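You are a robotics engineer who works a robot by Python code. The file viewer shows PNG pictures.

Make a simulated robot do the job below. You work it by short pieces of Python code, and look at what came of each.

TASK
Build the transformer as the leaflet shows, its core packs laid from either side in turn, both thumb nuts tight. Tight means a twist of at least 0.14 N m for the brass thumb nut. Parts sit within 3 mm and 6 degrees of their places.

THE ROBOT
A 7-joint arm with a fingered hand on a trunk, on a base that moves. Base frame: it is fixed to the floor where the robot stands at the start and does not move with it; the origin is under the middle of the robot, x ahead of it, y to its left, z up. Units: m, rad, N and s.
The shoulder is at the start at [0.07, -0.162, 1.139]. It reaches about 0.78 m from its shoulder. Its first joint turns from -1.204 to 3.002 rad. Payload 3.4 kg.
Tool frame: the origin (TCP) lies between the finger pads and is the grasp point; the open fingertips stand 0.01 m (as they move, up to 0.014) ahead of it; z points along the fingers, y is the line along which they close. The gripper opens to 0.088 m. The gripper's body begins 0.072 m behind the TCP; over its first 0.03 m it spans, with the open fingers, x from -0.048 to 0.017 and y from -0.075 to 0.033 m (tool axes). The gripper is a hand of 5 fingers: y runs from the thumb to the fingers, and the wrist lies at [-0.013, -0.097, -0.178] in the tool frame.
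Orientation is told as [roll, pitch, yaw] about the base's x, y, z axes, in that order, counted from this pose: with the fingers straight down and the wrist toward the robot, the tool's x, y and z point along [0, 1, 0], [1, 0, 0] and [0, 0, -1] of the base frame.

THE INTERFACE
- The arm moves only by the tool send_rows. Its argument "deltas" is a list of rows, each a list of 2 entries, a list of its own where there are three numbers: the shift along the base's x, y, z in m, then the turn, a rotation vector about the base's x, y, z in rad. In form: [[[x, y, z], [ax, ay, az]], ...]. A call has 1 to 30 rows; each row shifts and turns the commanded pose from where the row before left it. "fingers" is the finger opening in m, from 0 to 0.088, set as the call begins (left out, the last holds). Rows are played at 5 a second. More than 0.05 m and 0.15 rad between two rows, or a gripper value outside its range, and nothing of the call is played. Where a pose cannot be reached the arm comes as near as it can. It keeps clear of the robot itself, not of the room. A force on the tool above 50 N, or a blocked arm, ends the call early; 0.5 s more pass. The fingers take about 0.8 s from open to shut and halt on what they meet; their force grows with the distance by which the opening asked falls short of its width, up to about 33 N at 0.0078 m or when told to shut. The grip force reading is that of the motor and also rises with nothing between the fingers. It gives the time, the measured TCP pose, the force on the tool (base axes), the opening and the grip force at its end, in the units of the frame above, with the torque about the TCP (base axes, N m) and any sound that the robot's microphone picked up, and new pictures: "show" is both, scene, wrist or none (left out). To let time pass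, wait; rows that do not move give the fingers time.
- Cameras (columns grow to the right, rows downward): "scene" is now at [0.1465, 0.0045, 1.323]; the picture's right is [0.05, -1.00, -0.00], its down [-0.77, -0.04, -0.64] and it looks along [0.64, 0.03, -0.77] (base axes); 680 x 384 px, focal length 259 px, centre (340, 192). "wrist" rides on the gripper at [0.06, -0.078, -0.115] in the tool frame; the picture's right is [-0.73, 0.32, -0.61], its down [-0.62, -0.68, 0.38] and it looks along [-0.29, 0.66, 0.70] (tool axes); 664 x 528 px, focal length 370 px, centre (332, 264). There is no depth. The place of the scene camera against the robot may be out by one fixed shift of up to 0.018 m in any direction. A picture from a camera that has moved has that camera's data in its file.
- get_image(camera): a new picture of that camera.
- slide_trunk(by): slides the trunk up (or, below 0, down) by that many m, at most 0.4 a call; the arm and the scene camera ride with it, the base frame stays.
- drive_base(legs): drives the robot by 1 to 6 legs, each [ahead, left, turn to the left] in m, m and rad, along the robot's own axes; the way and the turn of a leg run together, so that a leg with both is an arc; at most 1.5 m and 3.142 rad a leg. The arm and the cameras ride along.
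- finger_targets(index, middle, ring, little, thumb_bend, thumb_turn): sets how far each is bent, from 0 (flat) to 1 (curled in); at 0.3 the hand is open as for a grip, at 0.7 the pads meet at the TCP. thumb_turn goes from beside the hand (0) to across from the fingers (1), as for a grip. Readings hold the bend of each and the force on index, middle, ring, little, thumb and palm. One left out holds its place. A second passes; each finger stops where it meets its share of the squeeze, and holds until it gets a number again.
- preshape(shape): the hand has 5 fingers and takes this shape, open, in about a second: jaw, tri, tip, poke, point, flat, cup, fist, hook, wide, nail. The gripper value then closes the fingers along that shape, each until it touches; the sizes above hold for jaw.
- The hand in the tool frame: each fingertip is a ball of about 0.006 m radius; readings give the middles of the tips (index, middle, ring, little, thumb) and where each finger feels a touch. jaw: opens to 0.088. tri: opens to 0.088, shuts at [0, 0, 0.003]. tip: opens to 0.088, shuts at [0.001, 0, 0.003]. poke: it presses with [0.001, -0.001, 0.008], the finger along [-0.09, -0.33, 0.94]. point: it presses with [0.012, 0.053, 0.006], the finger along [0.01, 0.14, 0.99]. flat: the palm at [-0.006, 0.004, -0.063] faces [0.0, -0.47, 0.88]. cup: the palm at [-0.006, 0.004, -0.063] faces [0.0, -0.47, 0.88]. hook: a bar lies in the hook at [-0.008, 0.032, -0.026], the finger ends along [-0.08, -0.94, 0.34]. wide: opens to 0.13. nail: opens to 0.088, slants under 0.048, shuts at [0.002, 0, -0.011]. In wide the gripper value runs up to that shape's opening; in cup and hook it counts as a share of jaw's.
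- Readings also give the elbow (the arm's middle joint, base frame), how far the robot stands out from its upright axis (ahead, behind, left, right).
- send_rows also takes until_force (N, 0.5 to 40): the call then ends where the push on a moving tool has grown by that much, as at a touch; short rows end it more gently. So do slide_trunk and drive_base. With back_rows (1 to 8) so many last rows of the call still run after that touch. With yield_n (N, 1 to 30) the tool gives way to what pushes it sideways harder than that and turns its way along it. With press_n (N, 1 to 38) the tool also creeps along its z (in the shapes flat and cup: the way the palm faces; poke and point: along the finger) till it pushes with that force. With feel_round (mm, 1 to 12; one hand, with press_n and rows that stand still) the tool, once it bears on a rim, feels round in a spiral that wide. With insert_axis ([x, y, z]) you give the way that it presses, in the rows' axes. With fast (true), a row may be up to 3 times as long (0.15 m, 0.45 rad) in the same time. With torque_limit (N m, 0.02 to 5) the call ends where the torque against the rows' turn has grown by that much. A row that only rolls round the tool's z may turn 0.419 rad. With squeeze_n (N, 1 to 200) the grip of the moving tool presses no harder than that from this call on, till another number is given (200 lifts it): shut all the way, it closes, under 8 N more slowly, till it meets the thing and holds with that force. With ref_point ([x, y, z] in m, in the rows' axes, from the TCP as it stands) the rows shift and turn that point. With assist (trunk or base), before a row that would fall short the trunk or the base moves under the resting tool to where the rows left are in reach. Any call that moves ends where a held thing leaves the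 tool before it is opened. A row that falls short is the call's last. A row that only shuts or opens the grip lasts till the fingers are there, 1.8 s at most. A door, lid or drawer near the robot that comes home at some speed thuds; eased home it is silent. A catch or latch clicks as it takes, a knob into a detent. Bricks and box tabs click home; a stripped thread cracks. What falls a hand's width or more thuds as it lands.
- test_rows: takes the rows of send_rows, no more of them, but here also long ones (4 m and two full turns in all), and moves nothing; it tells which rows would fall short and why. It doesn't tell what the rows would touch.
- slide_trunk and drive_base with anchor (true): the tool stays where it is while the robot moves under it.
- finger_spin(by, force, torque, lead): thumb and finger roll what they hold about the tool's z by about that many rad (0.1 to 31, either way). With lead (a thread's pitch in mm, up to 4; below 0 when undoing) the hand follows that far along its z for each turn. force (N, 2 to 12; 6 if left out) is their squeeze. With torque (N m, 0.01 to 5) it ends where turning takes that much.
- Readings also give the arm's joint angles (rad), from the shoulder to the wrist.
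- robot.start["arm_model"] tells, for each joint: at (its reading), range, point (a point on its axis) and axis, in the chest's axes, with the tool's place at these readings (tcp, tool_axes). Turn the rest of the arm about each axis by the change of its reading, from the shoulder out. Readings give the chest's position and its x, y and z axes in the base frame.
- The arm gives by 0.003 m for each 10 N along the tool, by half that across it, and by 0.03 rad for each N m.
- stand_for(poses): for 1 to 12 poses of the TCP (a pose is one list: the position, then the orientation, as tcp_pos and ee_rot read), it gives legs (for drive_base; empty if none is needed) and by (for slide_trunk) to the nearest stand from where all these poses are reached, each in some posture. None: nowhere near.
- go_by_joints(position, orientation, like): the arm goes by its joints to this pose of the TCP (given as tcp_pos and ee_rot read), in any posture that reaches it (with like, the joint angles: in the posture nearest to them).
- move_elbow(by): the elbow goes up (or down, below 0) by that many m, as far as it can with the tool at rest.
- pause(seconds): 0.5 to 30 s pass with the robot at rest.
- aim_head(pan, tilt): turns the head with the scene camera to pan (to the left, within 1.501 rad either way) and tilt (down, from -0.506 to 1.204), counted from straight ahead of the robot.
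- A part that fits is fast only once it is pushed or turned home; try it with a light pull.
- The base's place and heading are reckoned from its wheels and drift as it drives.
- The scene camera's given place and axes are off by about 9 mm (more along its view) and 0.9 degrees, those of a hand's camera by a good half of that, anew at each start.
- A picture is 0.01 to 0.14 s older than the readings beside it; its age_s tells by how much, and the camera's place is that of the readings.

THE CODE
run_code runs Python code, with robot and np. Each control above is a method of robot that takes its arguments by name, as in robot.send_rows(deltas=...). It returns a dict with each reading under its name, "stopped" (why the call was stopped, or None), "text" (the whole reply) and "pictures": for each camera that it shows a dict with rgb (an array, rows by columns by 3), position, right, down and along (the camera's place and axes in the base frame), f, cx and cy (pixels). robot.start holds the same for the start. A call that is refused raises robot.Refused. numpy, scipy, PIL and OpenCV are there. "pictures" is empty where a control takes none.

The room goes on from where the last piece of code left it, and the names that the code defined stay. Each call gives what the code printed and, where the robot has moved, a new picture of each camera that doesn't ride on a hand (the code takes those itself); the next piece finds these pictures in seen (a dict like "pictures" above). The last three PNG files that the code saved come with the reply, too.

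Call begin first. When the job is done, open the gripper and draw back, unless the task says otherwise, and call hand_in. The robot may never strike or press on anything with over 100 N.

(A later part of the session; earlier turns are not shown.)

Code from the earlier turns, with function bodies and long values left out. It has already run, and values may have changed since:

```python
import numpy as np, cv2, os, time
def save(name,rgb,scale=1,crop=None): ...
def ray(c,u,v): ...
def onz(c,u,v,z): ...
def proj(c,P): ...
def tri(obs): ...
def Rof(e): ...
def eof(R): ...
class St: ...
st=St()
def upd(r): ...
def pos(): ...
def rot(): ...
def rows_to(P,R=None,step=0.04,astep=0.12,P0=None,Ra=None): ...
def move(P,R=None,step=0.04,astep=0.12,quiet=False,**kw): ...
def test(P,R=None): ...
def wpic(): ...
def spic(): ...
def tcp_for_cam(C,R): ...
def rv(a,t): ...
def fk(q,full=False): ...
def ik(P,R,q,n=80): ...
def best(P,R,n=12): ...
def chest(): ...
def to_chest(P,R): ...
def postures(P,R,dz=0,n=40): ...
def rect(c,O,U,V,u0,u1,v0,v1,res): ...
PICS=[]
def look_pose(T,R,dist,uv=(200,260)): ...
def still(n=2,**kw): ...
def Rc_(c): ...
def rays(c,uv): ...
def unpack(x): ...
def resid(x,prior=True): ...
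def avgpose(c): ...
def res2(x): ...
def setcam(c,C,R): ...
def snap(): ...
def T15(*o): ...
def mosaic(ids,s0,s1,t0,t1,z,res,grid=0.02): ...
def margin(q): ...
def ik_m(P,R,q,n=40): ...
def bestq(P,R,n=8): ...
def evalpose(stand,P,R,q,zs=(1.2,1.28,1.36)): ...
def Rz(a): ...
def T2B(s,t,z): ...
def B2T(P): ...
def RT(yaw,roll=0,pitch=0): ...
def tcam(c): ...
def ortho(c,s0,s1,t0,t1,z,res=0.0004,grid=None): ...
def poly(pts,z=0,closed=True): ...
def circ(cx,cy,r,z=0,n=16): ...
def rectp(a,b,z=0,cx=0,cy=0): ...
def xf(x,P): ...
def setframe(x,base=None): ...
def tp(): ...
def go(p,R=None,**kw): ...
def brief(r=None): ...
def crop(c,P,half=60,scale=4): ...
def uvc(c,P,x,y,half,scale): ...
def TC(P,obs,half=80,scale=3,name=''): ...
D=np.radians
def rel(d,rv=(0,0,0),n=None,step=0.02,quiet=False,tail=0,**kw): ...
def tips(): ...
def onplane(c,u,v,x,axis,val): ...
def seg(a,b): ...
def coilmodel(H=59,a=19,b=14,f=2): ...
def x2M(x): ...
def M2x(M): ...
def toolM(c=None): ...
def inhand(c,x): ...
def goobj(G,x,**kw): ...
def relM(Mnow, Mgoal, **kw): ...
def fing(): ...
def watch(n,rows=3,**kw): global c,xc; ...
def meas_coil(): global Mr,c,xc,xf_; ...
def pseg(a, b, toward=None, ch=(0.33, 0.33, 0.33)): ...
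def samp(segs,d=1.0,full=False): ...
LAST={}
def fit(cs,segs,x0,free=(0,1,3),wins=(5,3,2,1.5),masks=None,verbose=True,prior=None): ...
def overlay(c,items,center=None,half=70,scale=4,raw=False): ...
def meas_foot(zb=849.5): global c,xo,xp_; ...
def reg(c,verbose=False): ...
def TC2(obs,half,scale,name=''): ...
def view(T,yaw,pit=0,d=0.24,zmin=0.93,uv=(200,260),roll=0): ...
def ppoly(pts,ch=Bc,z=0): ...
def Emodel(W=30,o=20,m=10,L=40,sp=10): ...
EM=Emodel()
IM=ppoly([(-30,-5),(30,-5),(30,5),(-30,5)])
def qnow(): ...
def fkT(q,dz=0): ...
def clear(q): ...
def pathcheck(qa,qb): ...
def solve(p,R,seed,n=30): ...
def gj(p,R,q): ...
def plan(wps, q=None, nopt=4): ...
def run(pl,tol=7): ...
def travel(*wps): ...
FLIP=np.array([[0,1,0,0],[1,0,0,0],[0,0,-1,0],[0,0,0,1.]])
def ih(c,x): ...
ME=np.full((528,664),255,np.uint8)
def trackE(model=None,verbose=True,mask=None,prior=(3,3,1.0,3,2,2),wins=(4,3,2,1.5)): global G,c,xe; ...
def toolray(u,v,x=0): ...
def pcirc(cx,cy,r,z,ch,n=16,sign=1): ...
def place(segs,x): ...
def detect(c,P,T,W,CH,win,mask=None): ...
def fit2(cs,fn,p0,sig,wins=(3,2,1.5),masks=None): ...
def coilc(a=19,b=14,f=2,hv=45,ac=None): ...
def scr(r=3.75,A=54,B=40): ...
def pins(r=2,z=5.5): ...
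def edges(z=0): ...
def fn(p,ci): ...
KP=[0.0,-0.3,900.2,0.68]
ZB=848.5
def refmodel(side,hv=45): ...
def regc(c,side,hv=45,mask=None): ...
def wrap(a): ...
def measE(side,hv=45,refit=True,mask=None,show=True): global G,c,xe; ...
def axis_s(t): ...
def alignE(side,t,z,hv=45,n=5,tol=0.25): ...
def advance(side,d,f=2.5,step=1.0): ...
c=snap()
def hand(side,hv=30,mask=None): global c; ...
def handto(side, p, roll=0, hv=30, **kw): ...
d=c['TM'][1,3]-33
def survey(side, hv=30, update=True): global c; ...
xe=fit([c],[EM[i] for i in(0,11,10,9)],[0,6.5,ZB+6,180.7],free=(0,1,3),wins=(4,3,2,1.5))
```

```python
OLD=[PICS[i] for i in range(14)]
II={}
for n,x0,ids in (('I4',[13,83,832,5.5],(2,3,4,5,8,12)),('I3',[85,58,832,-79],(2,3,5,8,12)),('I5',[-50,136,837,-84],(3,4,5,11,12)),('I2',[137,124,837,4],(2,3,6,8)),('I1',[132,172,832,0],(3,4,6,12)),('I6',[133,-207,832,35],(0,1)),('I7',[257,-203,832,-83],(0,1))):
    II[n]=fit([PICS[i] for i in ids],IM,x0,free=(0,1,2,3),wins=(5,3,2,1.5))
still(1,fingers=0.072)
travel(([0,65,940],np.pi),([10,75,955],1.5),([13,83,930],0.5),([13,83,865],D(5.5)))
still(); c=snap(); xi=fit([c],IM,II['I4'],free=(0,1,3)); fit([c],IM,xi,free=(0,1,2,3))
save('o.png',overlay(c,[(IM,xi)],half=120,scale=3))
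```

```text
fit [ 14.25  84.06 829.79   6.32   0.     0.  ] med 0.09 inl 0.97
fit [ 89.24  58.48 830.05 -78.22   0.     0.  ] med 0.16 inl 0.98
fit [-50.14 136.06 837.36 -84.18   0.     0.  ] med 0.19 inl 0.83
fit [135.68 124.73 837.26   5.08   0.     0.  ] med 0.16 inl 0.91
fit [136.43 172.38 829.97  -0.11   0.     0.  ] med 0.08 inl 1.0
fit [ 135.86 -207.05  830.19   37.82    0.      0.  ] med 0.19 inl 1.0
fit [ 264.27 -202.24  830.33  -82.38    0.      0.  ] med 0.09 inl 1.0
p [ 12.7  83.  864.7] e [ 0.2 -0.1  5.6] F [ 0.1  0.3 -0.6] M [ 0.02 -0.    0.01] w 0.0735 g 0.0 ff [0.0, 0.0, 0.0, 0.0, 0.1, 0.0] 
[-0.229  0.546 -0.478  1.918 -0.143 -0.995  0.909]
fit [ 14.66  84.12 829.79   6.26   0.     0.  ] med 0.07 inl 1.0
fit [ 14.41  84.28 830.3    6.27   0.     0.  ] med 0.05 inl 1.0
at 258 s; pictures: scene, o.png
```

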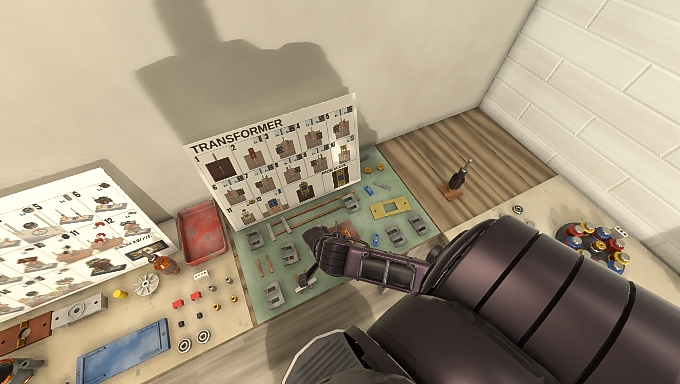

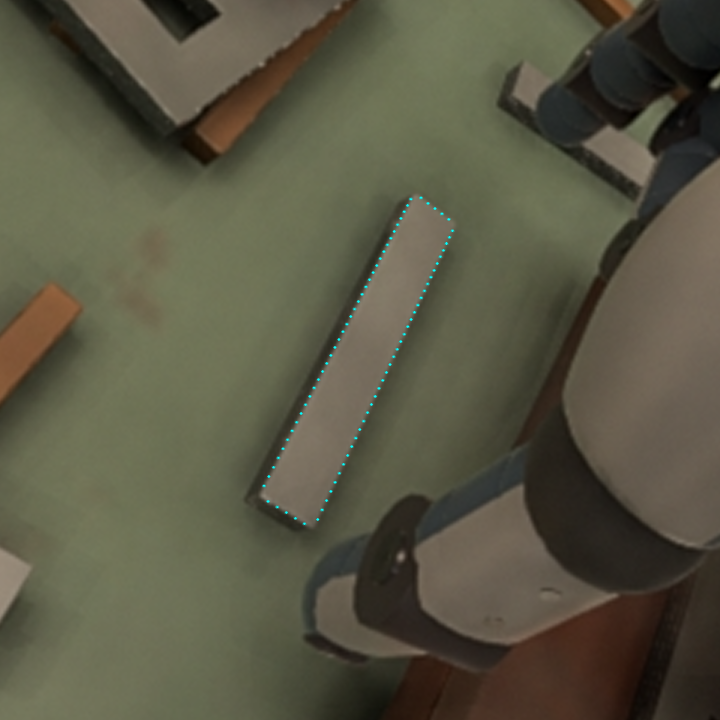

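```python
def over(x,dz,off=(2,0),pitch=0,**kw):
    # tool to the part's pose x (as seen in picture c), raised by dz
    goal=x2M([x[0],x[1],x[2],x[3],0,0])@x2M([off[0],off[1],dz,0,0,pitch])@FLIP
    return relM(toolM(c),goal,**kw)
over(xi,8,pitch=-1,fingers=0.07,tail=2,until_force=3)
c=snap(); xi=fit([c],IM,xi,free=(0,1,3),masks=[ME]); print(ih(c,xi)); fing()
over(xi,7,pitch=-1,tail=1)
rel([0,0,-7],n=7,until_force=2.5); print(tips()[[0,4]])
still(5,fingers=0.0,squeeze_n=5,press_n=2); brief(); fing()
c=snap(); xi=fit([c],IM,xi,free=(0,1,3),masks=[ME]); print(ih(c,xi)); G=inhand(c,xi)
rel([0,0,5],n=2,tail=3); fing()
c=snap(); xi=fit([c],IM,M2x(toolM(c)@G),free=(0,1,2,3),masks=[ME]); print(ih(c,xi))
save('o.png',overlay(c,[(IM,xi)],half=100,scale=4))
```

```text
p [ 16.3  84.9 836.9] e [-0.3 -0.7  6.2] F [ 0.4  0.5 -0.2] M [-0.02  0.01  0.01] w 0.0699 g 0.1 ff [0.0, 0.0, 0.1, 0.1, 0.0, 0.1] 
fit [ 14.47  84.54 829.79   6.36   0.     0.  ] med 0.08 inl 0.84
[-2.22  0.09 -7.48  0.22  0.26  0.75]
tips [[-0.3, 40.7, 2.6], [-7.3, -3.8, -40.3], [-0.1, -41.4, 3.1]] touch [] bend [0.38, 0.93, 0.95, 0.96, 0.37, 0.99]
p [ 16.8  85.1 836.8] e [ 0.3 -1.   6.6] F [ 0.5  0.5 -0.1] M [0.   0.01 0.  ] w 0.0699 g 0.0 ff [0.1, 0.1, 0.0, 0.0, 0.0, 0.0] 
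p [ 18.   84.3 833.1] e [ 0.3 -0.9  6.6] F [-0.2 -0.8  0.4] M [ 0.01  0.04 -0.01] w 0.0689 g 0.1 ff [0.0, 0.1, 0.1, 0.0, 0.4, 0.0] stopped in row 7: the force on the tool changed by as much as was asked; the commanded pose now lies on the row's line, as far along as the tool got
[[ 58.5363  88.7215 831.1093]
 [-23.7082  79.0838 830.9667]]
p [ 17.6  84.4 834.6] e [ 0.3 -1.   6.6] F [-0.5  0.3  2.2] M [ 0.04  0.05 -0.01] w 0.0557 g 4.8 ff [4.3, 0.0, 0.0, 0.1, 5.8, 0.0] 
tips [[-0.2, 32.7, 2.3], [-6.9, -3.2, -46.9], [-0.5, -34.4, 3.1]] touch [[0.5, 30.5, 5.1], None, None, None, [-0.5, -32.4, 4.9]] bend [0.45, 0.99, 1.0, 1.0, 0.44, 1.0]
fit [ 16.54  84.17 829.79   6.35   0.     0.  ] med 0.08 inl 0.83
[-1.1  -0.48 -5.08 -0.29 -0.3   0.94]
p [ 16.7  85.  838.4] e [ 0.  -1.1  6.6] F [-0.2 -0.6  1.6] M [-0.03  0.02  0.02] w 0.0436 g 4.7 ff [3.1, 0.1, 0.0, 0.0, 4.3, 0.0] 
tips [[-0.2, 28.2, 3.3], [-7.1, -2.1, -48.3], [-0.2, -28.6, 2.4]] touch [[-3.6, 29.9, 9.4], None, None, None, [-1.5, -29.1, 9.1]] bend [0.49, 1.0, 1.0, 1.0, 0.5, 1.0]
fit [ 22.25  85.05 829.56   5.97  -0.23  -0.24] med 0.09 inl 0.74
[ 5.61 -0.25 -9.09 -0.68 -0.31  0.94]
at 265 s; pictures: scene, o.png
```

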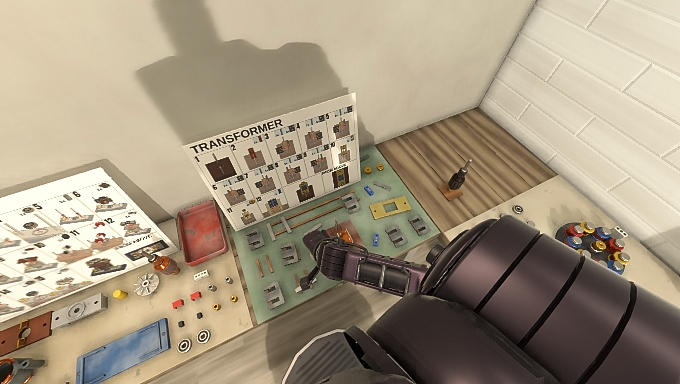

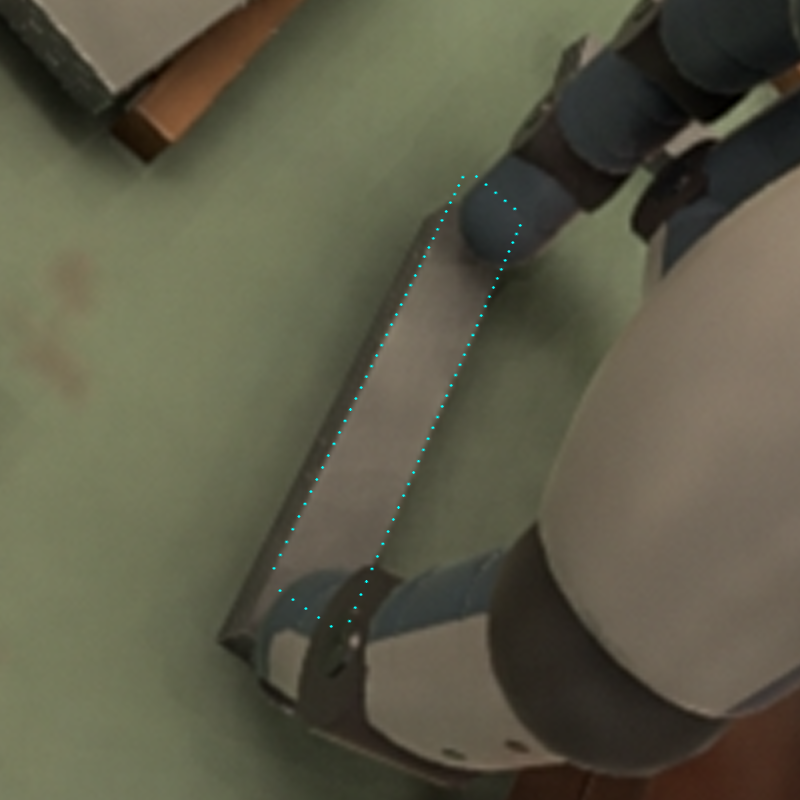

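```python
rel([0,0,4],quiet=True,fingers=0.05)
rel([0,0,20],fingers=0.07)
upd(robot.preshape(shape='nail'))
for wd in (0.07,0.066,0.062,0.058,0.054): still(3,fingers=wd); print(wd,st.r['grip_width']); fing()
still(3,fingers=0.064)
c=snap(); xi=fit([c],IM,[17,84.3,830,6.3],free=(0,1,3),wins=(7,5,3,2,1.5))
save('o.png',overlay(c,[(IM,xi)],half=120,scale=3))
```

```text
p [ 16.9  83.7 863.3] e [ 0.1 -1.2  6.6] F [-0.1  1.   0.1] M [ 0.03 -0.01 -0.01] w 0.0699 g 0.0 ff [0.0, 0.0, 0.1, 0.0, 0.0, 0.0] 
0.07 0.0698
tips [[-0.3, 41.0, 1.9], [-6.7, -3.8, -39.2], [-0.5, -42.3, 0.9]] touch [] bend [0.38, 0.93, 0.95, 0.96, 0.38, 1.0]
0.066 0.0684
tips [[-0.1, 32.3, 0.5], [-7.0, -2.7, -45.5], [-0.3, -33.5, 2.2]] touch [] bend [0.47, 0.97, 0.98, 0.99, 0.45, 1.0]
0.062 0.0643
tips [[-0.1, 32.9, -2.7], [-6.6, -3.2, -40.9], [-0.3, -35.6, -0.7]] touch [] bend [0.47, 0.94, 0.96, 0.97, 0.38, 1.0]
0.058 0.0586
tips [[0.2, 33.9, -5.1], [-6.8, -2.6, -40.4], [0.7, -34.9, -5.5]] touch [] bend [0.48, 0.93, 0.96, 0.97, 0.38, 1.0]
0.054 0.0542
tips [[0.0, 31.9, -7.3], [-6.2, -3.4, -38.9], [0.4, -33.3, -8.6]] touch [] bend [0.5, 0.93, 0.95, 0.96, 0.38, 1.0]
fit [ 17.19  85.21 830.     5.83   0.     0.  ] med 0.06 inl 1.0
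at 275 s; pictures: scene, o.png
```

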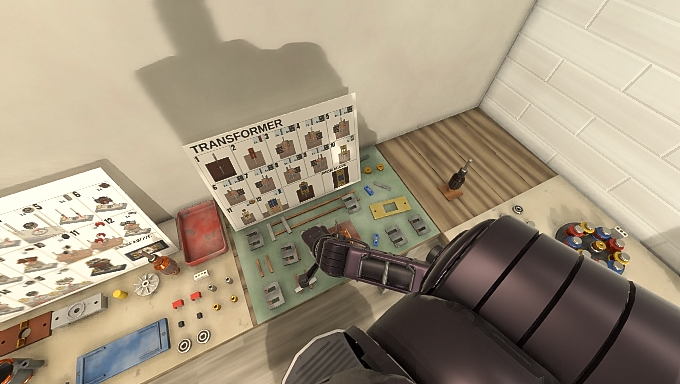

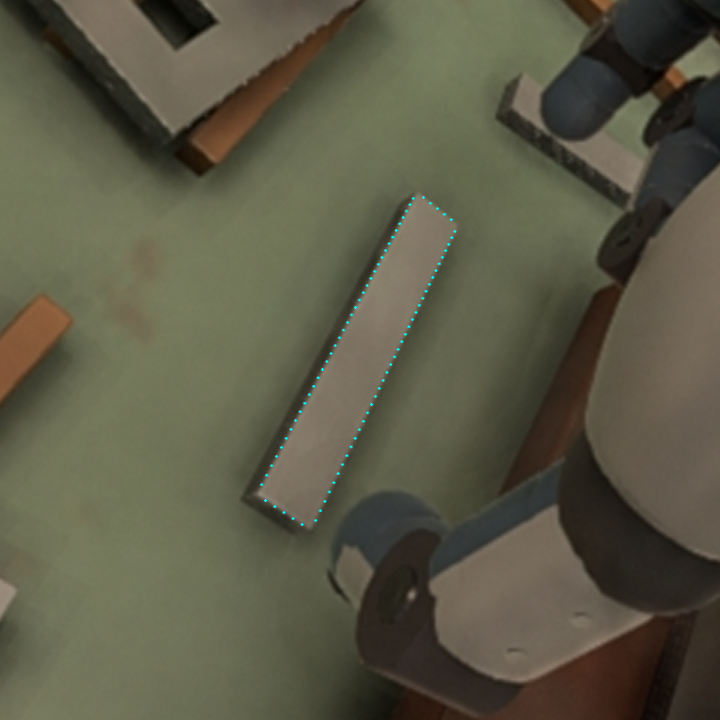

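```python
still(5); fing(); brief()
over(xi,9,off=(1,0),pitch=0,tail=2,until_force=3)
c=snap(); xi=fit([c],IM,xi,free=(0,1,3),masks=[ME]); print(ih(c,xi)); fing()
over(xi,7,off=(1,0),tail=1)
rel([0,0,-12],n=12,until_force=3); print(tips()[[0,4]]); fing()
c=snap(); a=overlay(c,[(IM,xi)],half=100,scale=3.5)
still(5,fingers=0.0,squeeze_n=5,press_n=4); brief(); fing()
c=snap(); xi=fit([c],IM,xi,free=(0,1,3),masks=[ME]); print(ih(c,xi)); G=inhand(c,xi)
save('o.png',np.hstack([a,overlay(c,[(IM,xi)],half=100,scale=3.5)]))
```

```text
tips [[-0.6, 37.8, -1.5], [-7.4, -3.1, -39.3], [-0.2, -37.7, -2.1]] touch [] bend [0.43, 0.93, 0.95, 0.96, 0.38, 1.0]
p [ 17.2  85.7 862. ] e [ 0.1 -1.2  6.6] F [-0.3  0.2  0.3] M [ 0.02 -0.01 -0.02] w 0.0639 g 0.0 ff [0.0, 0.1, 0.0, 0.0, 0.0, 0.0] 
p [ 18.2  85.1 839.7] e [ 0.2 -0.2  6. ] F [ 0.1  0.6 -0.5] M [ 0.03 -0.03  0.01] w 0.0639 g 0.2 ff [0.0, 0.0, 0.0, 0.0, 0.0, 0.0] 
fit [ 17.4   84.99 830.     5.76   0.     0.  ] med 0.07 inl 0.85
[-0.96 -0.5  -9.99 -0.26 -0.24  0.13]
tips [[-0.6, 37.8, -1.5], [-7.4, -3.1, -39.3], [-0.2, -37.7, -2.1]] touch [] bend [0.43, 0.93, 0.95, 0.96, 0.38, 1.0]
p [ 19.3  84.6 835.2] e [-0.2  0.2  5.6] F [ 0.   0.1 -0.6] M [ 0.02 -0.01 -0.03] w 0.0639 g 0.1 ff [0.0, 0.1, 0.0, 0.0, 0.0, 0.0] 
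p [ 18.4  84.6 830.4] e [-0.2  0.2  5.6] F [-0.3  0.8  0.6] M [-0.    0.04  0.01] w 0.0639 g 0.0 ff [0.1, 0.1, 0.1, 0.0, 0.6, 0.0] stopped in row 9: the force on the tool changed by as much as was asked; the commanded pose now lies on the row's line, as far along as the tool got
[[ 56.0647  87.653  831.7506]
 [-19.8997  81.5388 832.1515]]
tips [[-0.6, 37.8, -1.5], [-7.4, -3.1, -39.3], [0.7, -38.4, -1.6]] touch [None, None, None, None, [-3.8, -40.2, 5.8]] bend [0.43, 0.93, 0.95, 0.96, 0.38, 1.0]
p [ 18.7  83.7 824.1] e [-0.2  0.1  5.6] F [ 0.6 -1.1  2.3] M [ 0.03 -0.    0.  ] w 0.0 g 5.1 ff [0.1, 0.1, 0.1, 0.1, 0.1, 0.0] 
tips [[4.4, 1.5, -11.2], [-6.8, -3.3, -45.2], [1.6, -6.5, -12.1]] touch [] bend [0.77, 0.98, 0.99, 1.0, 0.53, 1.0]
fit [ 15.75  85.1  830.     6.58   0.     0.  ] med 0.18 inl 0.39
[-3.    0.95  5.34  0.95  0.16 -0.09]
at 284 s; pictures: scene, o.png
```

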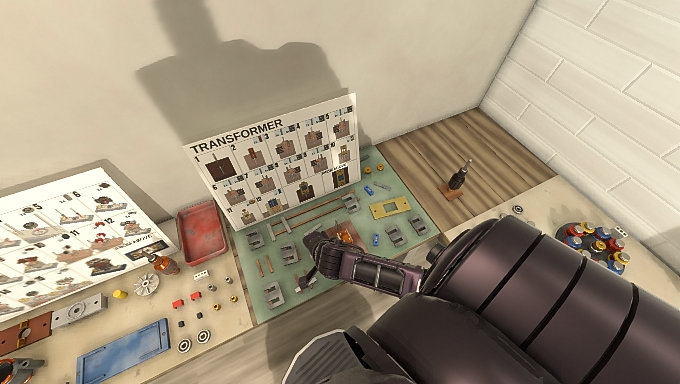

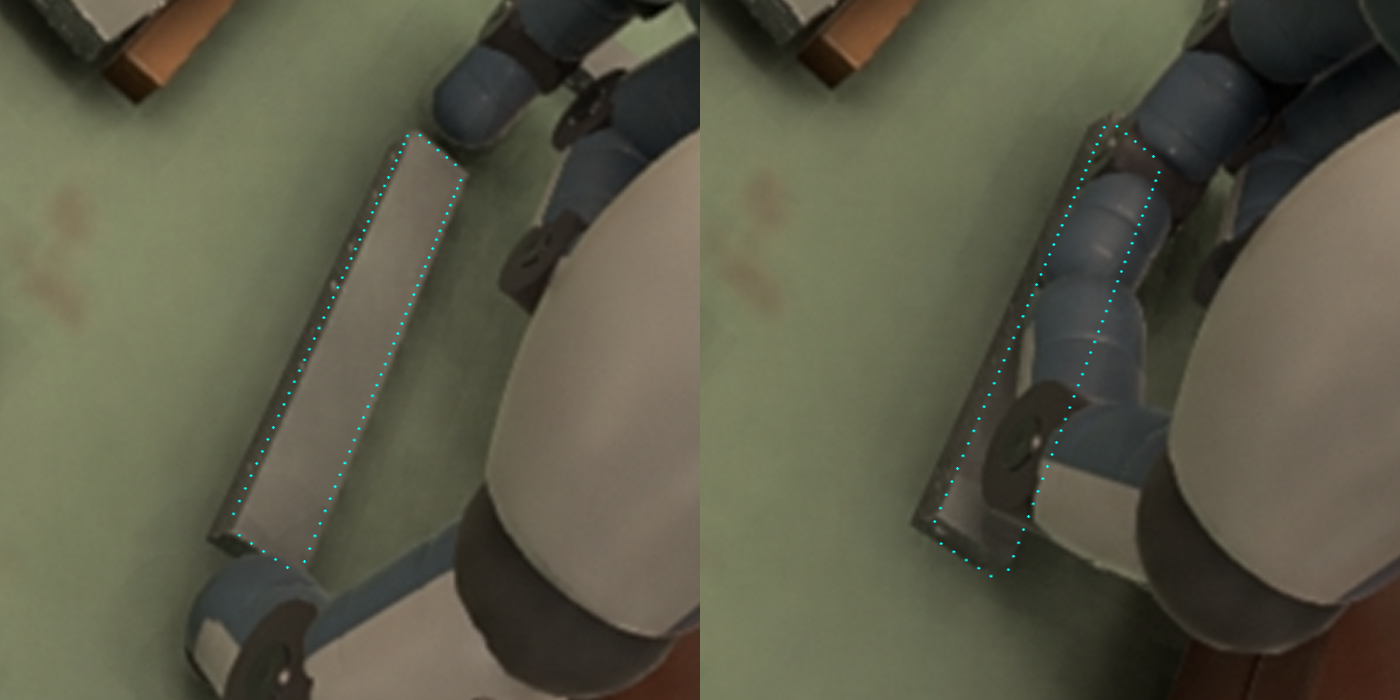

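```python
rel([0,0,35],fingers=0.0)
upd(robot.preshape(shape='tip')); still(3,fingers=0.026)
c=snap(); xi=fit([c],IM,[16,85,830,6.3],free=(0,1,3),wins=(7,5,3,2,1.5))
over(xi,8,off=(0,-15),tail=1,until_force=3)
rel([0,0,-7],n=7,until_force=2); rel([0,0,0.8],quiet=True)
rel([-2,20,0],n=10,until_force=3)
rel([0,-3,30],tail=2)
c=snap(); xi=fit([c],IM,[15,95,830,6.3],free=(0,1,3),wins=(9,7,5,3,2,1.5))
save('o.png',overlay(c,[(IM,xi)],half=120,scale=3))
```

```text
p [ 17.8  84.6 858.2] e [-0.2  0.2  5.6] F [-0.1  0.4  0. ] M [-0.02  0.    0.05] w 0.0 g 4.6 ff [0.0, 0.1, 0.0, 0.0, 0.0, 0.0] 
fit [ 18.19  86.15 830.     6.12   0.     0.  ] med 0.07 inl 1.0
p [ 20.4  69.6 838.1] e [-0.1  0.2  6.2] F [-1.1  0.5  0.2] M [-0.01 -0.04 -0.02] w 0.0259 g 0.2 ff [0.1, 0.1, 0.1, 0.0, 0.0, 0.0] 
p [ 20.7  71.4 834.1] e [-0.1  0.2  6.2] F [ 0.3 -0.2  0.6] M [0.01 0.01 0.01] w 0.0259 g 0.0 ff [0.0, 0.1, 0.0, 0.0, 0.7, 0.0] stopped in row 7: the force on the tool changed by as much as was asked; the commanded pose now lies on the row's line, as far along as the tool got
p [ 17.2  89.8 835.2] e [-0.1  0.2  6.2] F [-0.1 -0.6  0.6] M [-0.04  0.04  0.03] w 0.0265 g 0.2 ff [0.1, 0.0, 0.0, 0.1, 0.1, 0.0] 
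p [ 18.   86.8 865.8] e [-0.1  0.2  6.2] F [-0.7  0.2  0.3] M [-0.05 -0.   -0.01] w 0.0265 g 0.1 ff [0.0, 0.1, 0.1, 0.0, 0.1, 0.0] 
fit [ 17.12 100.7  830.     5.39   0.     0.  ] med 0.06 inl 1.0
at 295 s; pictures: scene, o.png
```

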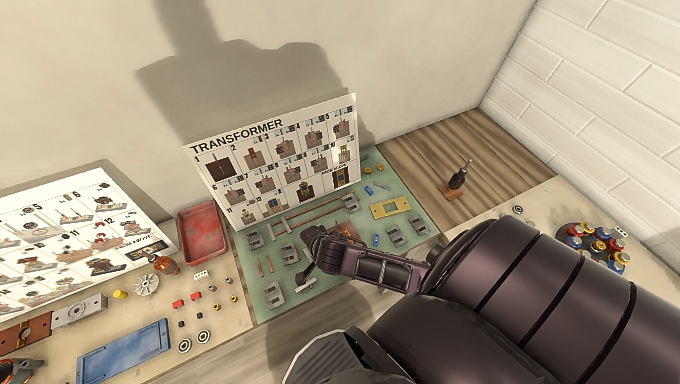

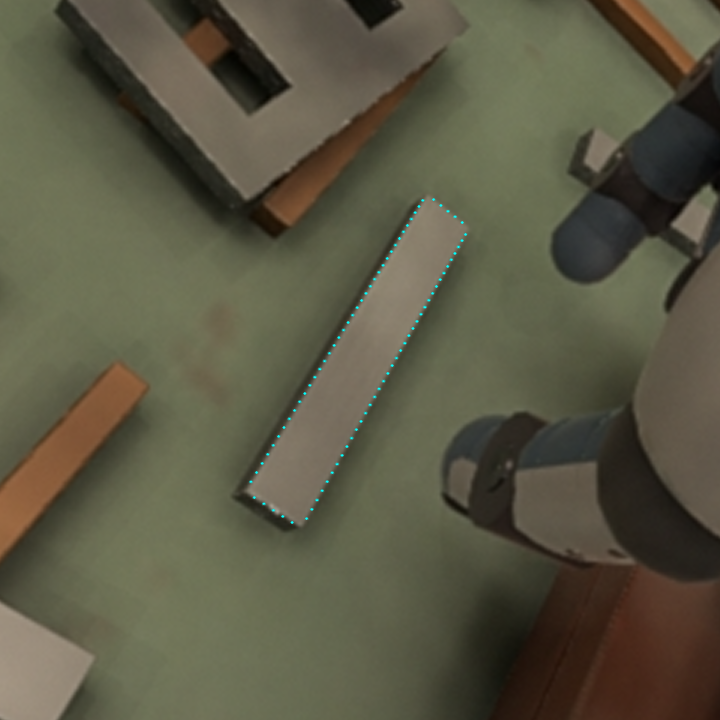

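```python
rel([0,10,30],quiet=True)
upd(robot.preshape(shape='nail')); still(6,fingers=0.017); fing()
travel(([16,100,920],D(45)),([15,100.5,905],D(95.4)),([15,100.5,850],D(95.4)))
still(); c=snap(); xi=fit([c],IM,xi,free=(0,1,3),masks=[ME]); print(ih(c,xi)); fing()
save('o.png',overlay(c,[(IM,xi)],half=140,scale=3))
```

```text
tips [[1.7, 14.6, -9.0], [-7.0, -3.4, -39.1], [1.0, -14.7, -11.5]] touch [] bend [0.72, 0.93, 0.95, 0.96, 0.5, 1.0]
p [ 13.9 101.7 849.1] e [-0.2 -0.1 95.5] F [0.2 0.5 0.8] M [ 0.01 -0.03 -0.03] w 0.0171 g 0.0 ff [0.0, 0.1, 0.0, 0.1, 0.0, 0.0] 
[ 0.637  0.897 -1.491  1.501  1.763 -0.501 -1.271]
fit [ 17.02 101.76 830.     5.26   0.     0.  ] med 0.08 inl 0.53
[  0.03  -2.98 -19.67 -90.11  -0.07   0.17]
tips [[1.7, 14.6, -9.0], [-7.0, -3.4, -39.1], [1.0, -14.7, -11.5]] touch [] bend [0.72, 0.93, 0.95, 0.96, 0.5, 1.0]
at 308 s; pictures: scene, o.png
```

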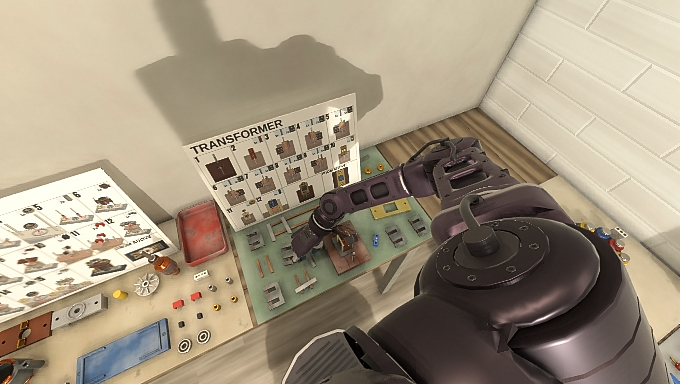

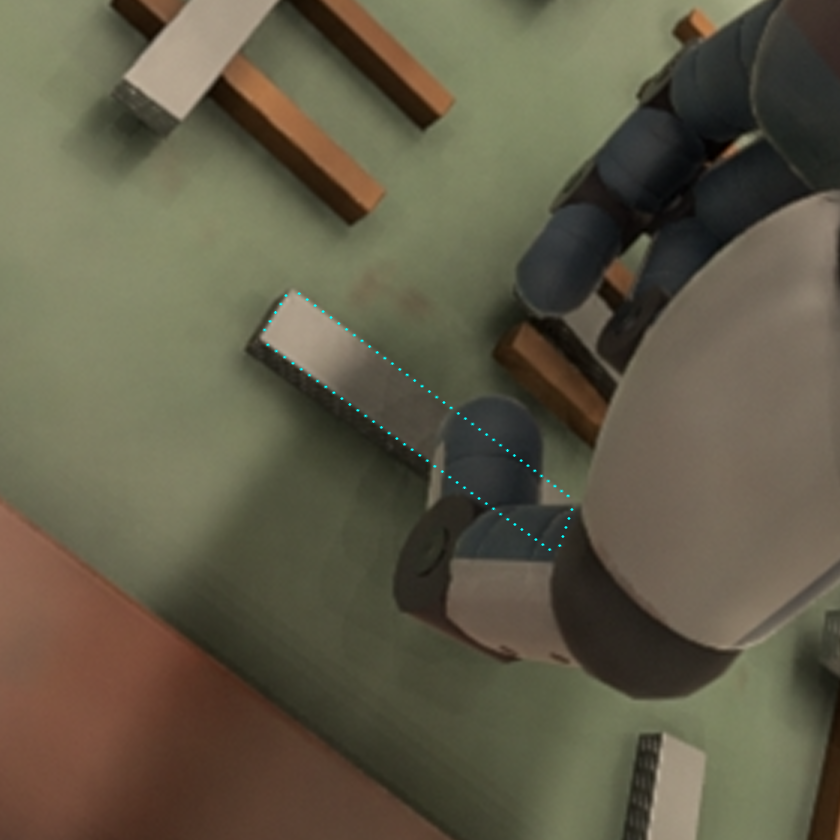

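```python
rel([2.5,0.2,-19],until_force=3,step=0.004)
rel([0,0,-12],n=12,until_force=3); print(tips()[[0,4]]); fing()
still(5,fingers=0.0,squeeze_n=5,press_n=3); brief(); fing()
rel([0,0,8],n=2,tail=1); fing()
rel([0,0,16],n=2,tail=2); fing()
c=snap(); save('o.png',overlay(c,[],center=(290,320),half=130,scale=3,raw=True))
```

```text
p [ 17.5 101.6 830. ] e [-0.2 -0.1 95.4] F [-0.5  0.4 -0.5] M [0.04 0.05 0.02] w 0.0171 g 0.0 ff [0.1, 0.0, 0.0, 0.1, 0.1, 0.0] 
p [ 17.7  99.8 819.7] e [-0.2 -0.1 95.4] F [0.5 0.2 0.9] M [ 0.03 -0.    0.02] w 0.0171 g 0.0 ff [1.1, 0.1, 0.1, 0.0, 0.0, 0.0] 
[[ 14.6199 114.1986 828.7095]
 [ 18.0476  85.0891 831.1822]]
tips [[1.7, 14.6, -9.0], [-7.0, -3.4, -39.1], [1.0, -14.7, -11.5]] touch [[5.1, 11.2, -3.4], None, None, None, None] bend [0.72, 0.93, 0.95, 0.96, 0.5, 1.0]
p [ 17.7 101.1 816.8] e [-0.2 -0.2 95.3] F [0.  0.  3.5] M [ 0.04 -0.01  0.03] w 0.0074 g 4.9 ff [6.5, 0.0, 0.1, 0.0, 4.4, 0.1] 
tips [[3.4, 7.8, -11.1], [-7.1, -3.1, -47.8], [1.1, -11.9, -12.1]] touch [[3.5, 5.8, -6.9], None, None, None, [2.3, -6.9, -11.1]] bend [0.75, 1.0, 1.0, 1.0, 0.5, 1.0]
p [ 18.4 100.8 826. ] e [-0.2 -0.1 95.4] F [-0.   0.6 -0.8] M [ 0.    0.01 -0.02] w 0.0065 g 5.0 ff [3.2, 0.0, 0.0, 0.1, 3.2, 0.0] 
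tips [[3.4, 7.8, -11.1], [-7.1, -3.1, -47.8], [1.1, -11.9, -12.1]] touch [[1.8, 3.3, -8.7], None, None, None, [2.0, -7.0, -10.9]] bend [0.75, 1.0, 1.0, 1.0, 0.5, 1.0]
p [ 17.7 100.  842.8] e [-0.2 -0.1 95.4] F [-0.8  0.3 -1. ] M [-0.   -0.01  0.02] w 0.0065 g 4.7 ff [3.2, 0.0, 0.1, 0.1, 3.1, 0.0] 
tips [[3.4, 7.8, -11.1], [-7.1, -3.1, -47.8], [1.1, -11.9, -12.1]] touch [[2.3, 3.0, -9.1], None, None, None, [2.3, -6.6, -10.7]] bend [0.75, 1.0, 1.0, 1.0, 0.5, 1.0]
at 317 s; pictures: scene, o.png
```

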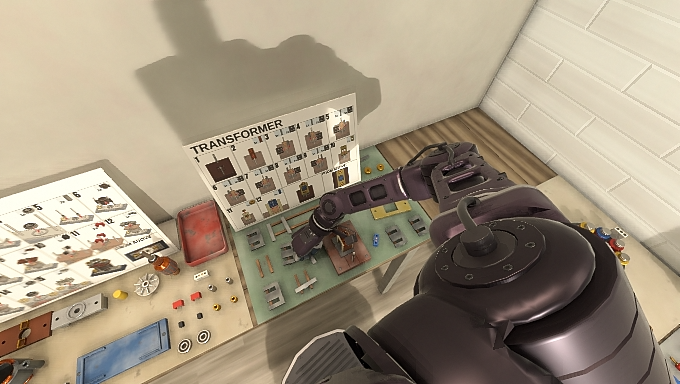

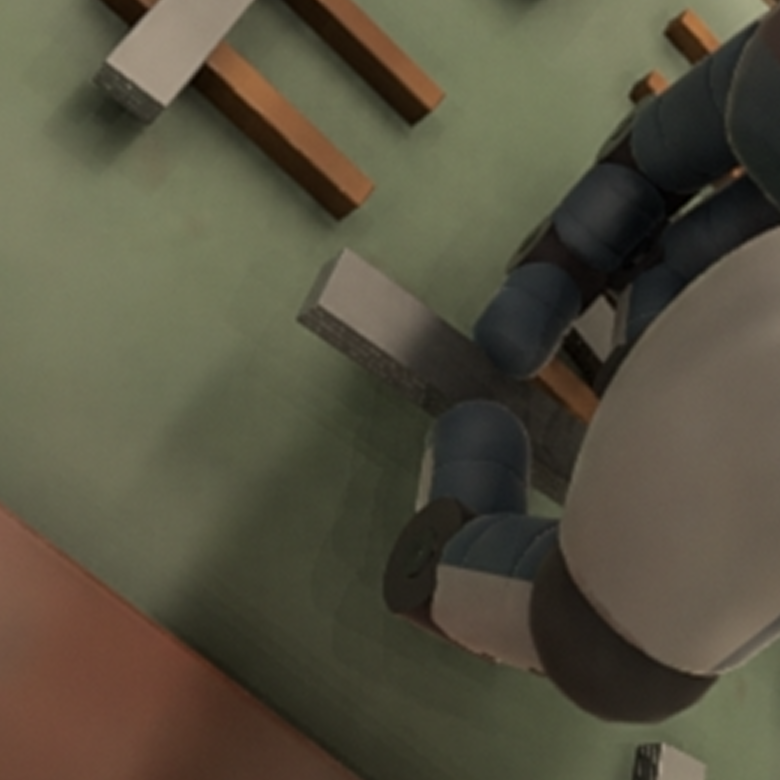

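```python
MN=np.full((528,664),255,np.uint8)
pts=np.array([(410,470),(425,410),(480,388),(540,420),(548,505),(565,440),(555,385),(515,388),(465,350),(480,290),(520,220),(640,90),(780,0),(1500,0),(1500,1200),(380,1200),(375,560)])/3+np.array([290,320])-130
cv2.fillPoly(MN,[pts.round().astype(np.int32)],0)
IMS=IM+seg((-30,-5,-5.8),(30,-5,-5.8))+seg((-30,-5,-5.8),(-30,5,-5.8))
G=FLIP@x2M([-2,0,13,-90,0,0])
xi=fit([c],IMS,M2x(toolM(c)@G),free=range(6),wins=(8,6,4,3,2,1.5),masks=[MN],prior=(3,3,1.5,3,8,3)); print(ih(c,xi)); G=inhand(c,xi)
save('o.png',overlay(c,[(IMS,xi)],half=90,scale=4))
BAT=ppoly([(-25,-3),(25,-3),(25,3),(-25,3)],(1,-1,0))
for t0 in (127,153): fit([PICS[i] for i in(3,4,5,12)],BAT,[-36,t0,831.3,0],free=(0,1,2,3),wins=(5,3,2,1.5))
```

```text
fit [ 18.42  99.   853.29   7.06  -2.82  -1.27] med 0.11 inl 0.63
[ -1.64  -0.76  10.66 -88.31  -2.9   -1.09]
fit [-35.93 125.53 830.71   0.09   0.     0.  ] med 0.14 inl 0.67
fit [-36.01 152.54 830.66   0.02   0.     0.  ] med 0.11 inl 0.76
at 317 s; pictures: o.png
```

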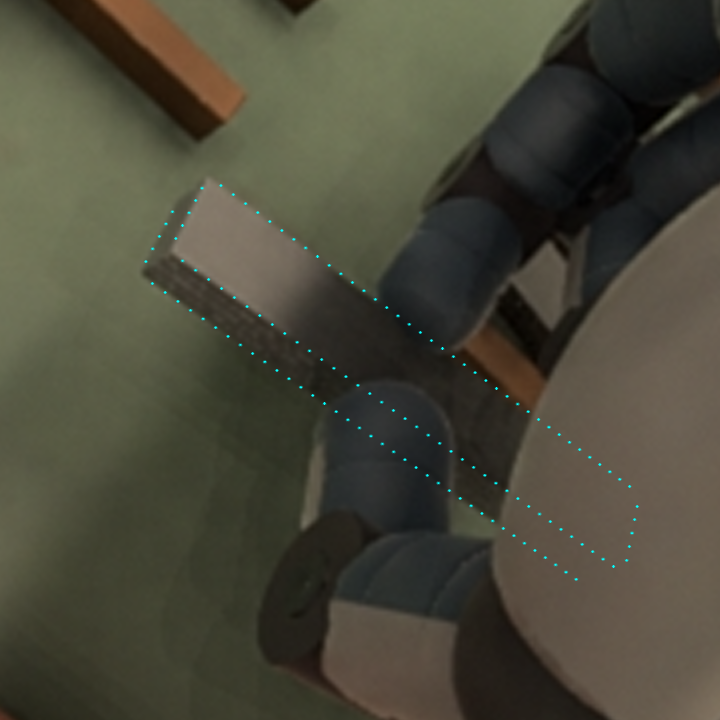

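```python
rel([0,0,30],quiet=True)
travel(([5,120,890],D(70)),([-22.4,139.8,885],D(-1.7)),([-22.4,139.8,838],D(-1.7)))
still(); c=snap(); xi=fit([c],IMS,M2x(toolM(c)@G),free=range(6),wins=(4,3,2,1.5),masks=[MN],prior=(3,3,1.5,3,8,3)); print(ih(c,xi))
rel([0,0,-17],n=17,until_force=2)
c=snap(); save('o.png',overlay(c,[],center=(280,320),half=130,scale=3,raw=True))
```

```text
p [-22.2 139.9 838.3] e [ 0.   0.2 -1.6] F [ 1.  -0.1 -0.4] M [ 0.02  0.03 -0.02] w 0.0057 g 5.1 ff [3.5, 0.1, 0.0, 0.1, 3.6, 0.1] 
[-0.335  0.131 -0.335  1.82  -0.438 -0.969  0.794]
fit [-24.29 140.54 848.67 -89.57  -2.69  -0.59] med 0.06 inl 0.71
[ -2.11   0.01  10.16 -87.92  -2.47  -0.61]
p [-21.1 140.9 828.5] e [ 0.   0.2 -1.6] F [ 0.  -0.4  1.1] M [0.   0.03 0.01] w 0.0057 g 5.3 ff [3.6, 0.0, 0.0, 0.0, 4.2, 0.0] stopped in row 12: the force on the tool changed by as much as was asked; the commanded pose now lies on the row's line, as far along as the tool got
at 332 s; pictures: scene, o.png
```

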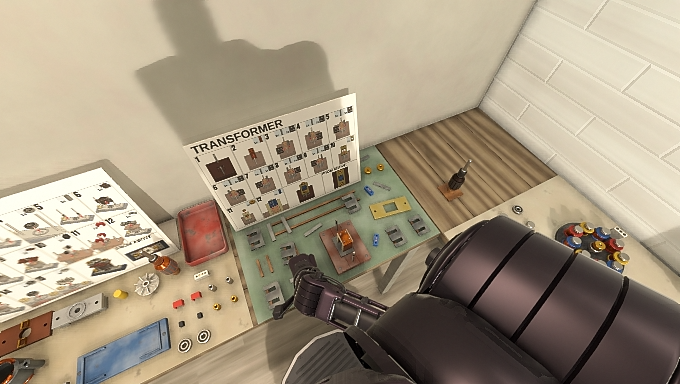

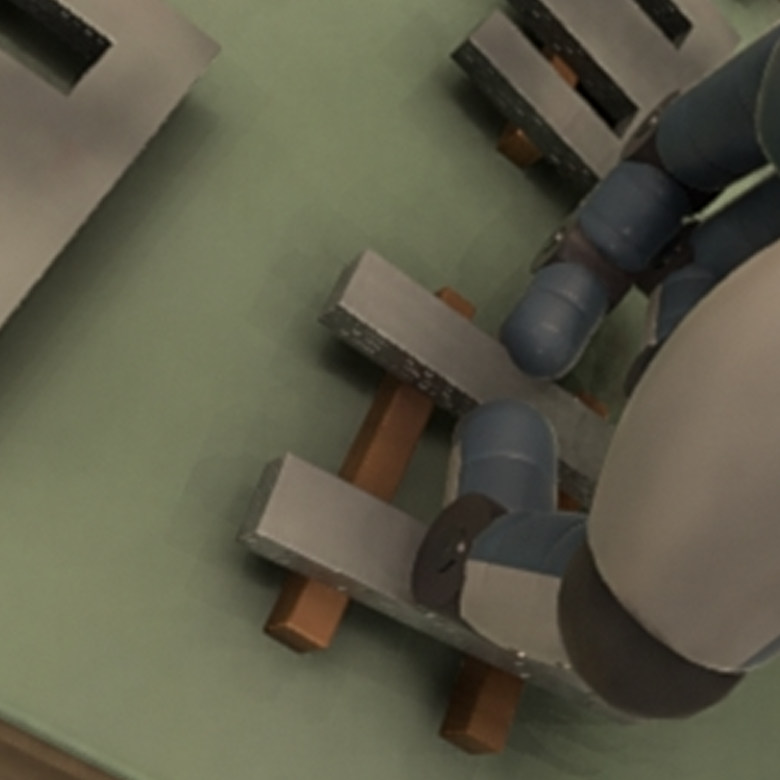

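```python
still(4,fingers=0.018); rel([0,0,10],n=3,quiet=True); rel([0,0,40],quiet=True)
upd(robot.preshape(shape='tip')); still(2,fingers=0.071)
travel(([-22,140,885],D(90)),([-23.5,141.5,860],D(90.4)))
still(); c=snap(); xi=fit([c],IM,[-23.5,140.5,837.3,90.4],free=(0,1,3),wins=(7,5,3,2,1.5)); fit([c],IM,xi,free=(0,1,2,3))
over(xi,1,off=(1.5,0),tail=2,until_force=3,step=0.004)
c=snap(); xi=fit([c],IM,xi,free=(0,1,2,3),masks=[ME],prior=(2,2,0.5,2,1,1)); print(ih(c,xi)); fing()
save('o.png',overlay(c,[(IM,xi)],half=130,scale=3))
```

```text
p [-22.6 140.2 859.9] e [ 0.2 -0.1 90.5] F [ 0.2  0.2 -0.6] M [-0.01  0.02 -0.02] w 0.0694 g 0.0 ff [0.1, 0.0, 0.0, 0.0, 0.0, 0.1] 
[ 0.611  0.885 -1.529  1.702  1.232 -0.419 -0.644]
fit [-23.55 139.5  837.3   90.4    0.     0.  ] med 0.11 inl 0.9
fit [-23.58 139.48 837.38  90.4    0.     0.  ] med 0.1 inl 0.9
p [-23.2 142.  836.9] e [-0.2  0.1 90.4] F [ 0.7  0.4 -0.5] M [-0.01  0.01  0.  ] w 0.0694 g 0.0 ff [0.0, 0.0, 0.0, 0.0, 0.1, 0.0] 
fit [-24.25 139.06 837.17  90.41   0.     0.  ] med 0.11 inl 1.03
[-2.89  0.86 -0.25  0.    0.15 -0.11]
tips [[0.0, 41.3, 3.0], [-7.1, -2.5, -38.4], [-0.2, -42.1, 2.2]] touch [] bend [0.37, 0.93, 0.95, 0.96, 0.39, 0.99]
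at 348 s; pictures: scene, o.png
```

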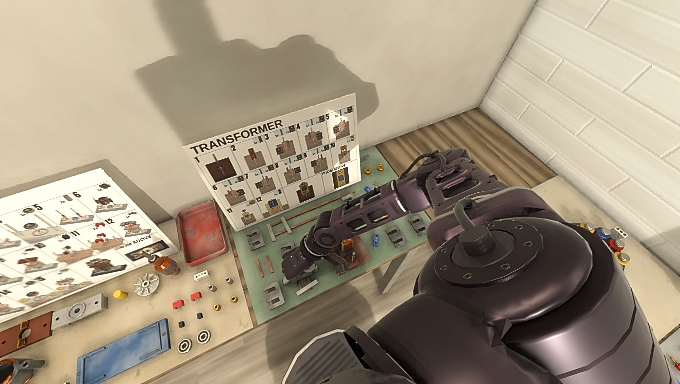

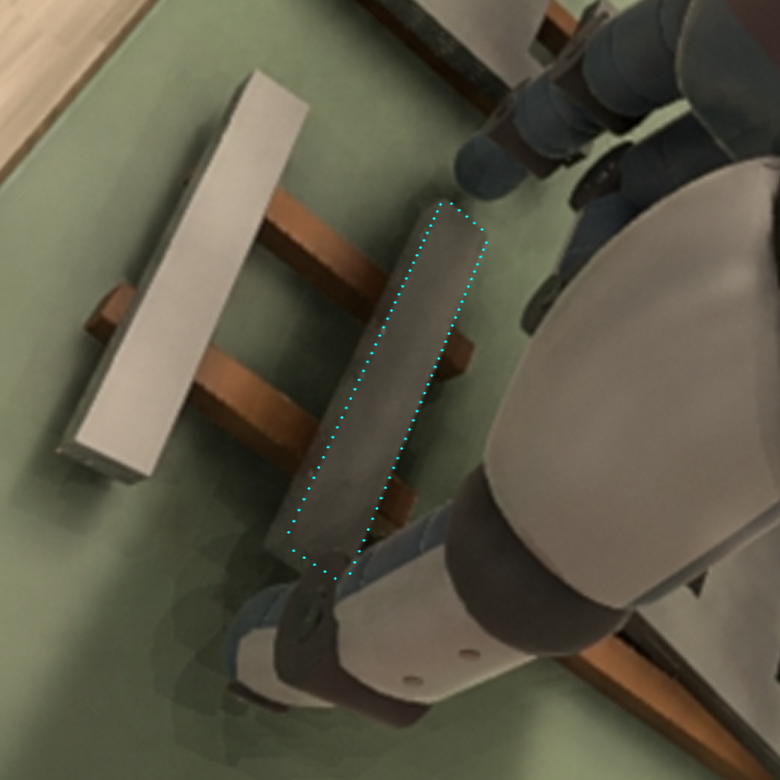

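```python
over(xi,0.7,off=(1.3,0),tail=2,quiet=True)
c=snap(); xi=fit([c],IM,xi,free=(0,1,3),masks=[ME]); print(ih(c,xi))
still(1,fingers=0.0,squeeze_n=7); still(3); brief(); fing()
c=snap(); xi=fit([c],IM,xi,free=(0,1,3),masks=[ME]); print(ih(c,xi)); G=inhand(c,xi)
rel([0,0,6],n=2,tail=2); fing()
IME=IM+seg((-30,5,-5.8),(30,5,-5.8))+seg((-30,-5,-5.8),(-30,5,-5.8))
def trackI(verbose=True,prior=(2,2,0.4,2,6,1)):
    global c,xi,G
    c=snap(); xi=fit([c],IME,M2x(toolM(c)@G),free=range(6),wins=(4,3,2,1.5),verbose=False,masks=[ME],prior=prior); G=inhand(c,xi)
    if verbose: print(st.r['time'],'abs',xi.round(1),'in hand',ih(c,xi),round(LAST['inl'],2))
for k in range(3): trackI(); still(4)
save('o.png',overlay(c,[(IME,xi)],half=100,scale=4))
```

```text
fit [-23.89 140.24 837.17  90.36   0.     0.  ] med 0.1 inl 0.71
[-0.57 -0.29 -0.51 -0.02  0.16 -0.08]
p [-23.1 140.9 837.7] e [-0.2  0.2 90.4] F [0.7 0.4 0.6] M [-0.   -0.01 -0.02] w 0.0557 g 6.7 ff [6.3, 0.1, 0.0, 0.0, 6.3, 0.1] 
tips [[-0.1, 34.1, 3.1], [-7.0, -1.8, -48.5], [0.0, -33.7, 2.9]] touch [[0.3, 30.3, 2.7], None, None, None, [-0.1, -30.0, 3.8]] bend [0.44, 1.0, 1.0, 1.0, 0.45, 1.0]
fit [-23.98 139.4  837.17  90.38   0.     0.  ] med 0.11 inl 0.7
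[-1.47 -0.13 -0.59  0.    0.16 -0.15]
p [-23.3 140.7 844.1] e [-0.4 -0.3 90.4] F [ 0.8  0.5 -0.5] M [ 0.02 -0.    0.01] w 0.0557 g 7.6 ff [6.4, 0.0, 0.0, 0.1, 6.4, 0.1] 
tips [[-0.1, 34.1, 3.1], [-7.0, -1.8, -48.5], [0.0, -33.7, 2.9]] touch [[-0.1, 30.3, 2.7], None, None, None, [-0.5, -29.6, 3.6]] bend [0.44, 1.0, 1.0, 1.0, 0.45, 1.0]
351.4 abs [-23.9 139.1 843.3  90.3  -0.   -0.5] in hand [-1.66 -0.   -0.6  -0.17  0.36 -0.15] 0.87
352.3 abs [-24.1 139.  843.3  90.3  -0.3  -0.5] in hand [-1.66  0.02 -0.59 -0.17  0.08 -0.15] 0.86
353.2 abs [-24.  139.  843.3  90.3  -0.3  -0.5] in hand [-1.68  0.02 -0.59 -0.15  0.1  -0.16] 0.88
at 354 s; pictures: scene, o.png
```

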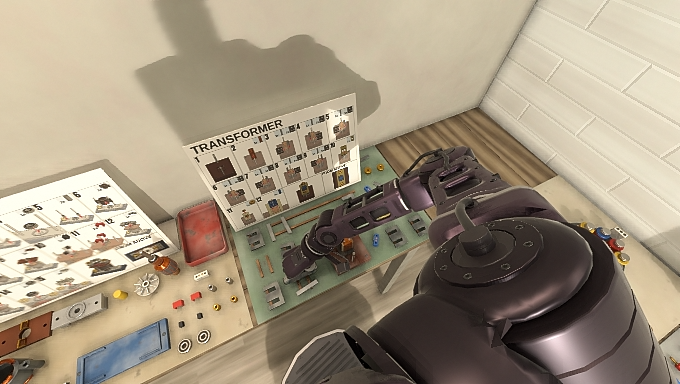

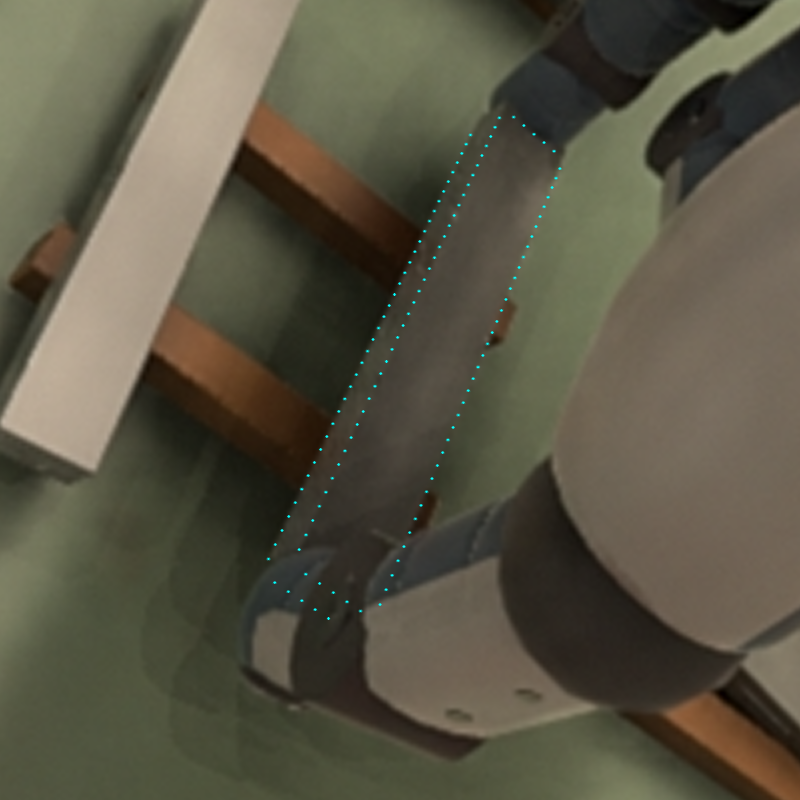

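```python
rel([0,0,30],quiet=True)
travel(([-10,110,945],D(80)),([5,-30,945],D(30)),([2,-34,925],0),([2,-30,872],0))
still(); trackI()
survey('R',30); xi=M2x(c['TM']@G); print(xi.round(2))
x1=fit([c],[EM[i] for i in(0,1,2,3)],[0.9,6.7,ZB+6,180.4],free=(0,1,3))
save('o.png',overlay(c,[(IME,xi),(refmodel('R',30),[0,0,0,0]),(EM,x1)],center=(260,320),half=(140,140),scale=3.2))
```

```text
p [  2.6 -30.2 871.4] e [0.1 0.  0.1] F [ 0.1 -0.4 -0.9] M [-0.02  0.03  0.02] w 0.0556 g 7.0 ff [6.3, 0.1, 0.0, 0.0, 6.3, 0.0] 
[-0.281  1.    -0.625  1.937 -0.148 -0.841  1.421]
361.7 abs [ -0.2 -30.7 871.7  -0.4   1.9  -0.2] in hand [-1.87  0.01 -0.63 -0.42  1.83 -0.21] 0.95
pic [ 0.28 -0.49  0.47  0.03] coil [ 0.5  -0.45  0.01] 0.16
[ -0.51 -30.17 871.18  -0.4    1.86  -0.23]
fit [  1.02   6.65 854.5  180.45   0.     0.  ] med 0.11 inl 0.92
at 362 s; pictures: scene, o.png
```

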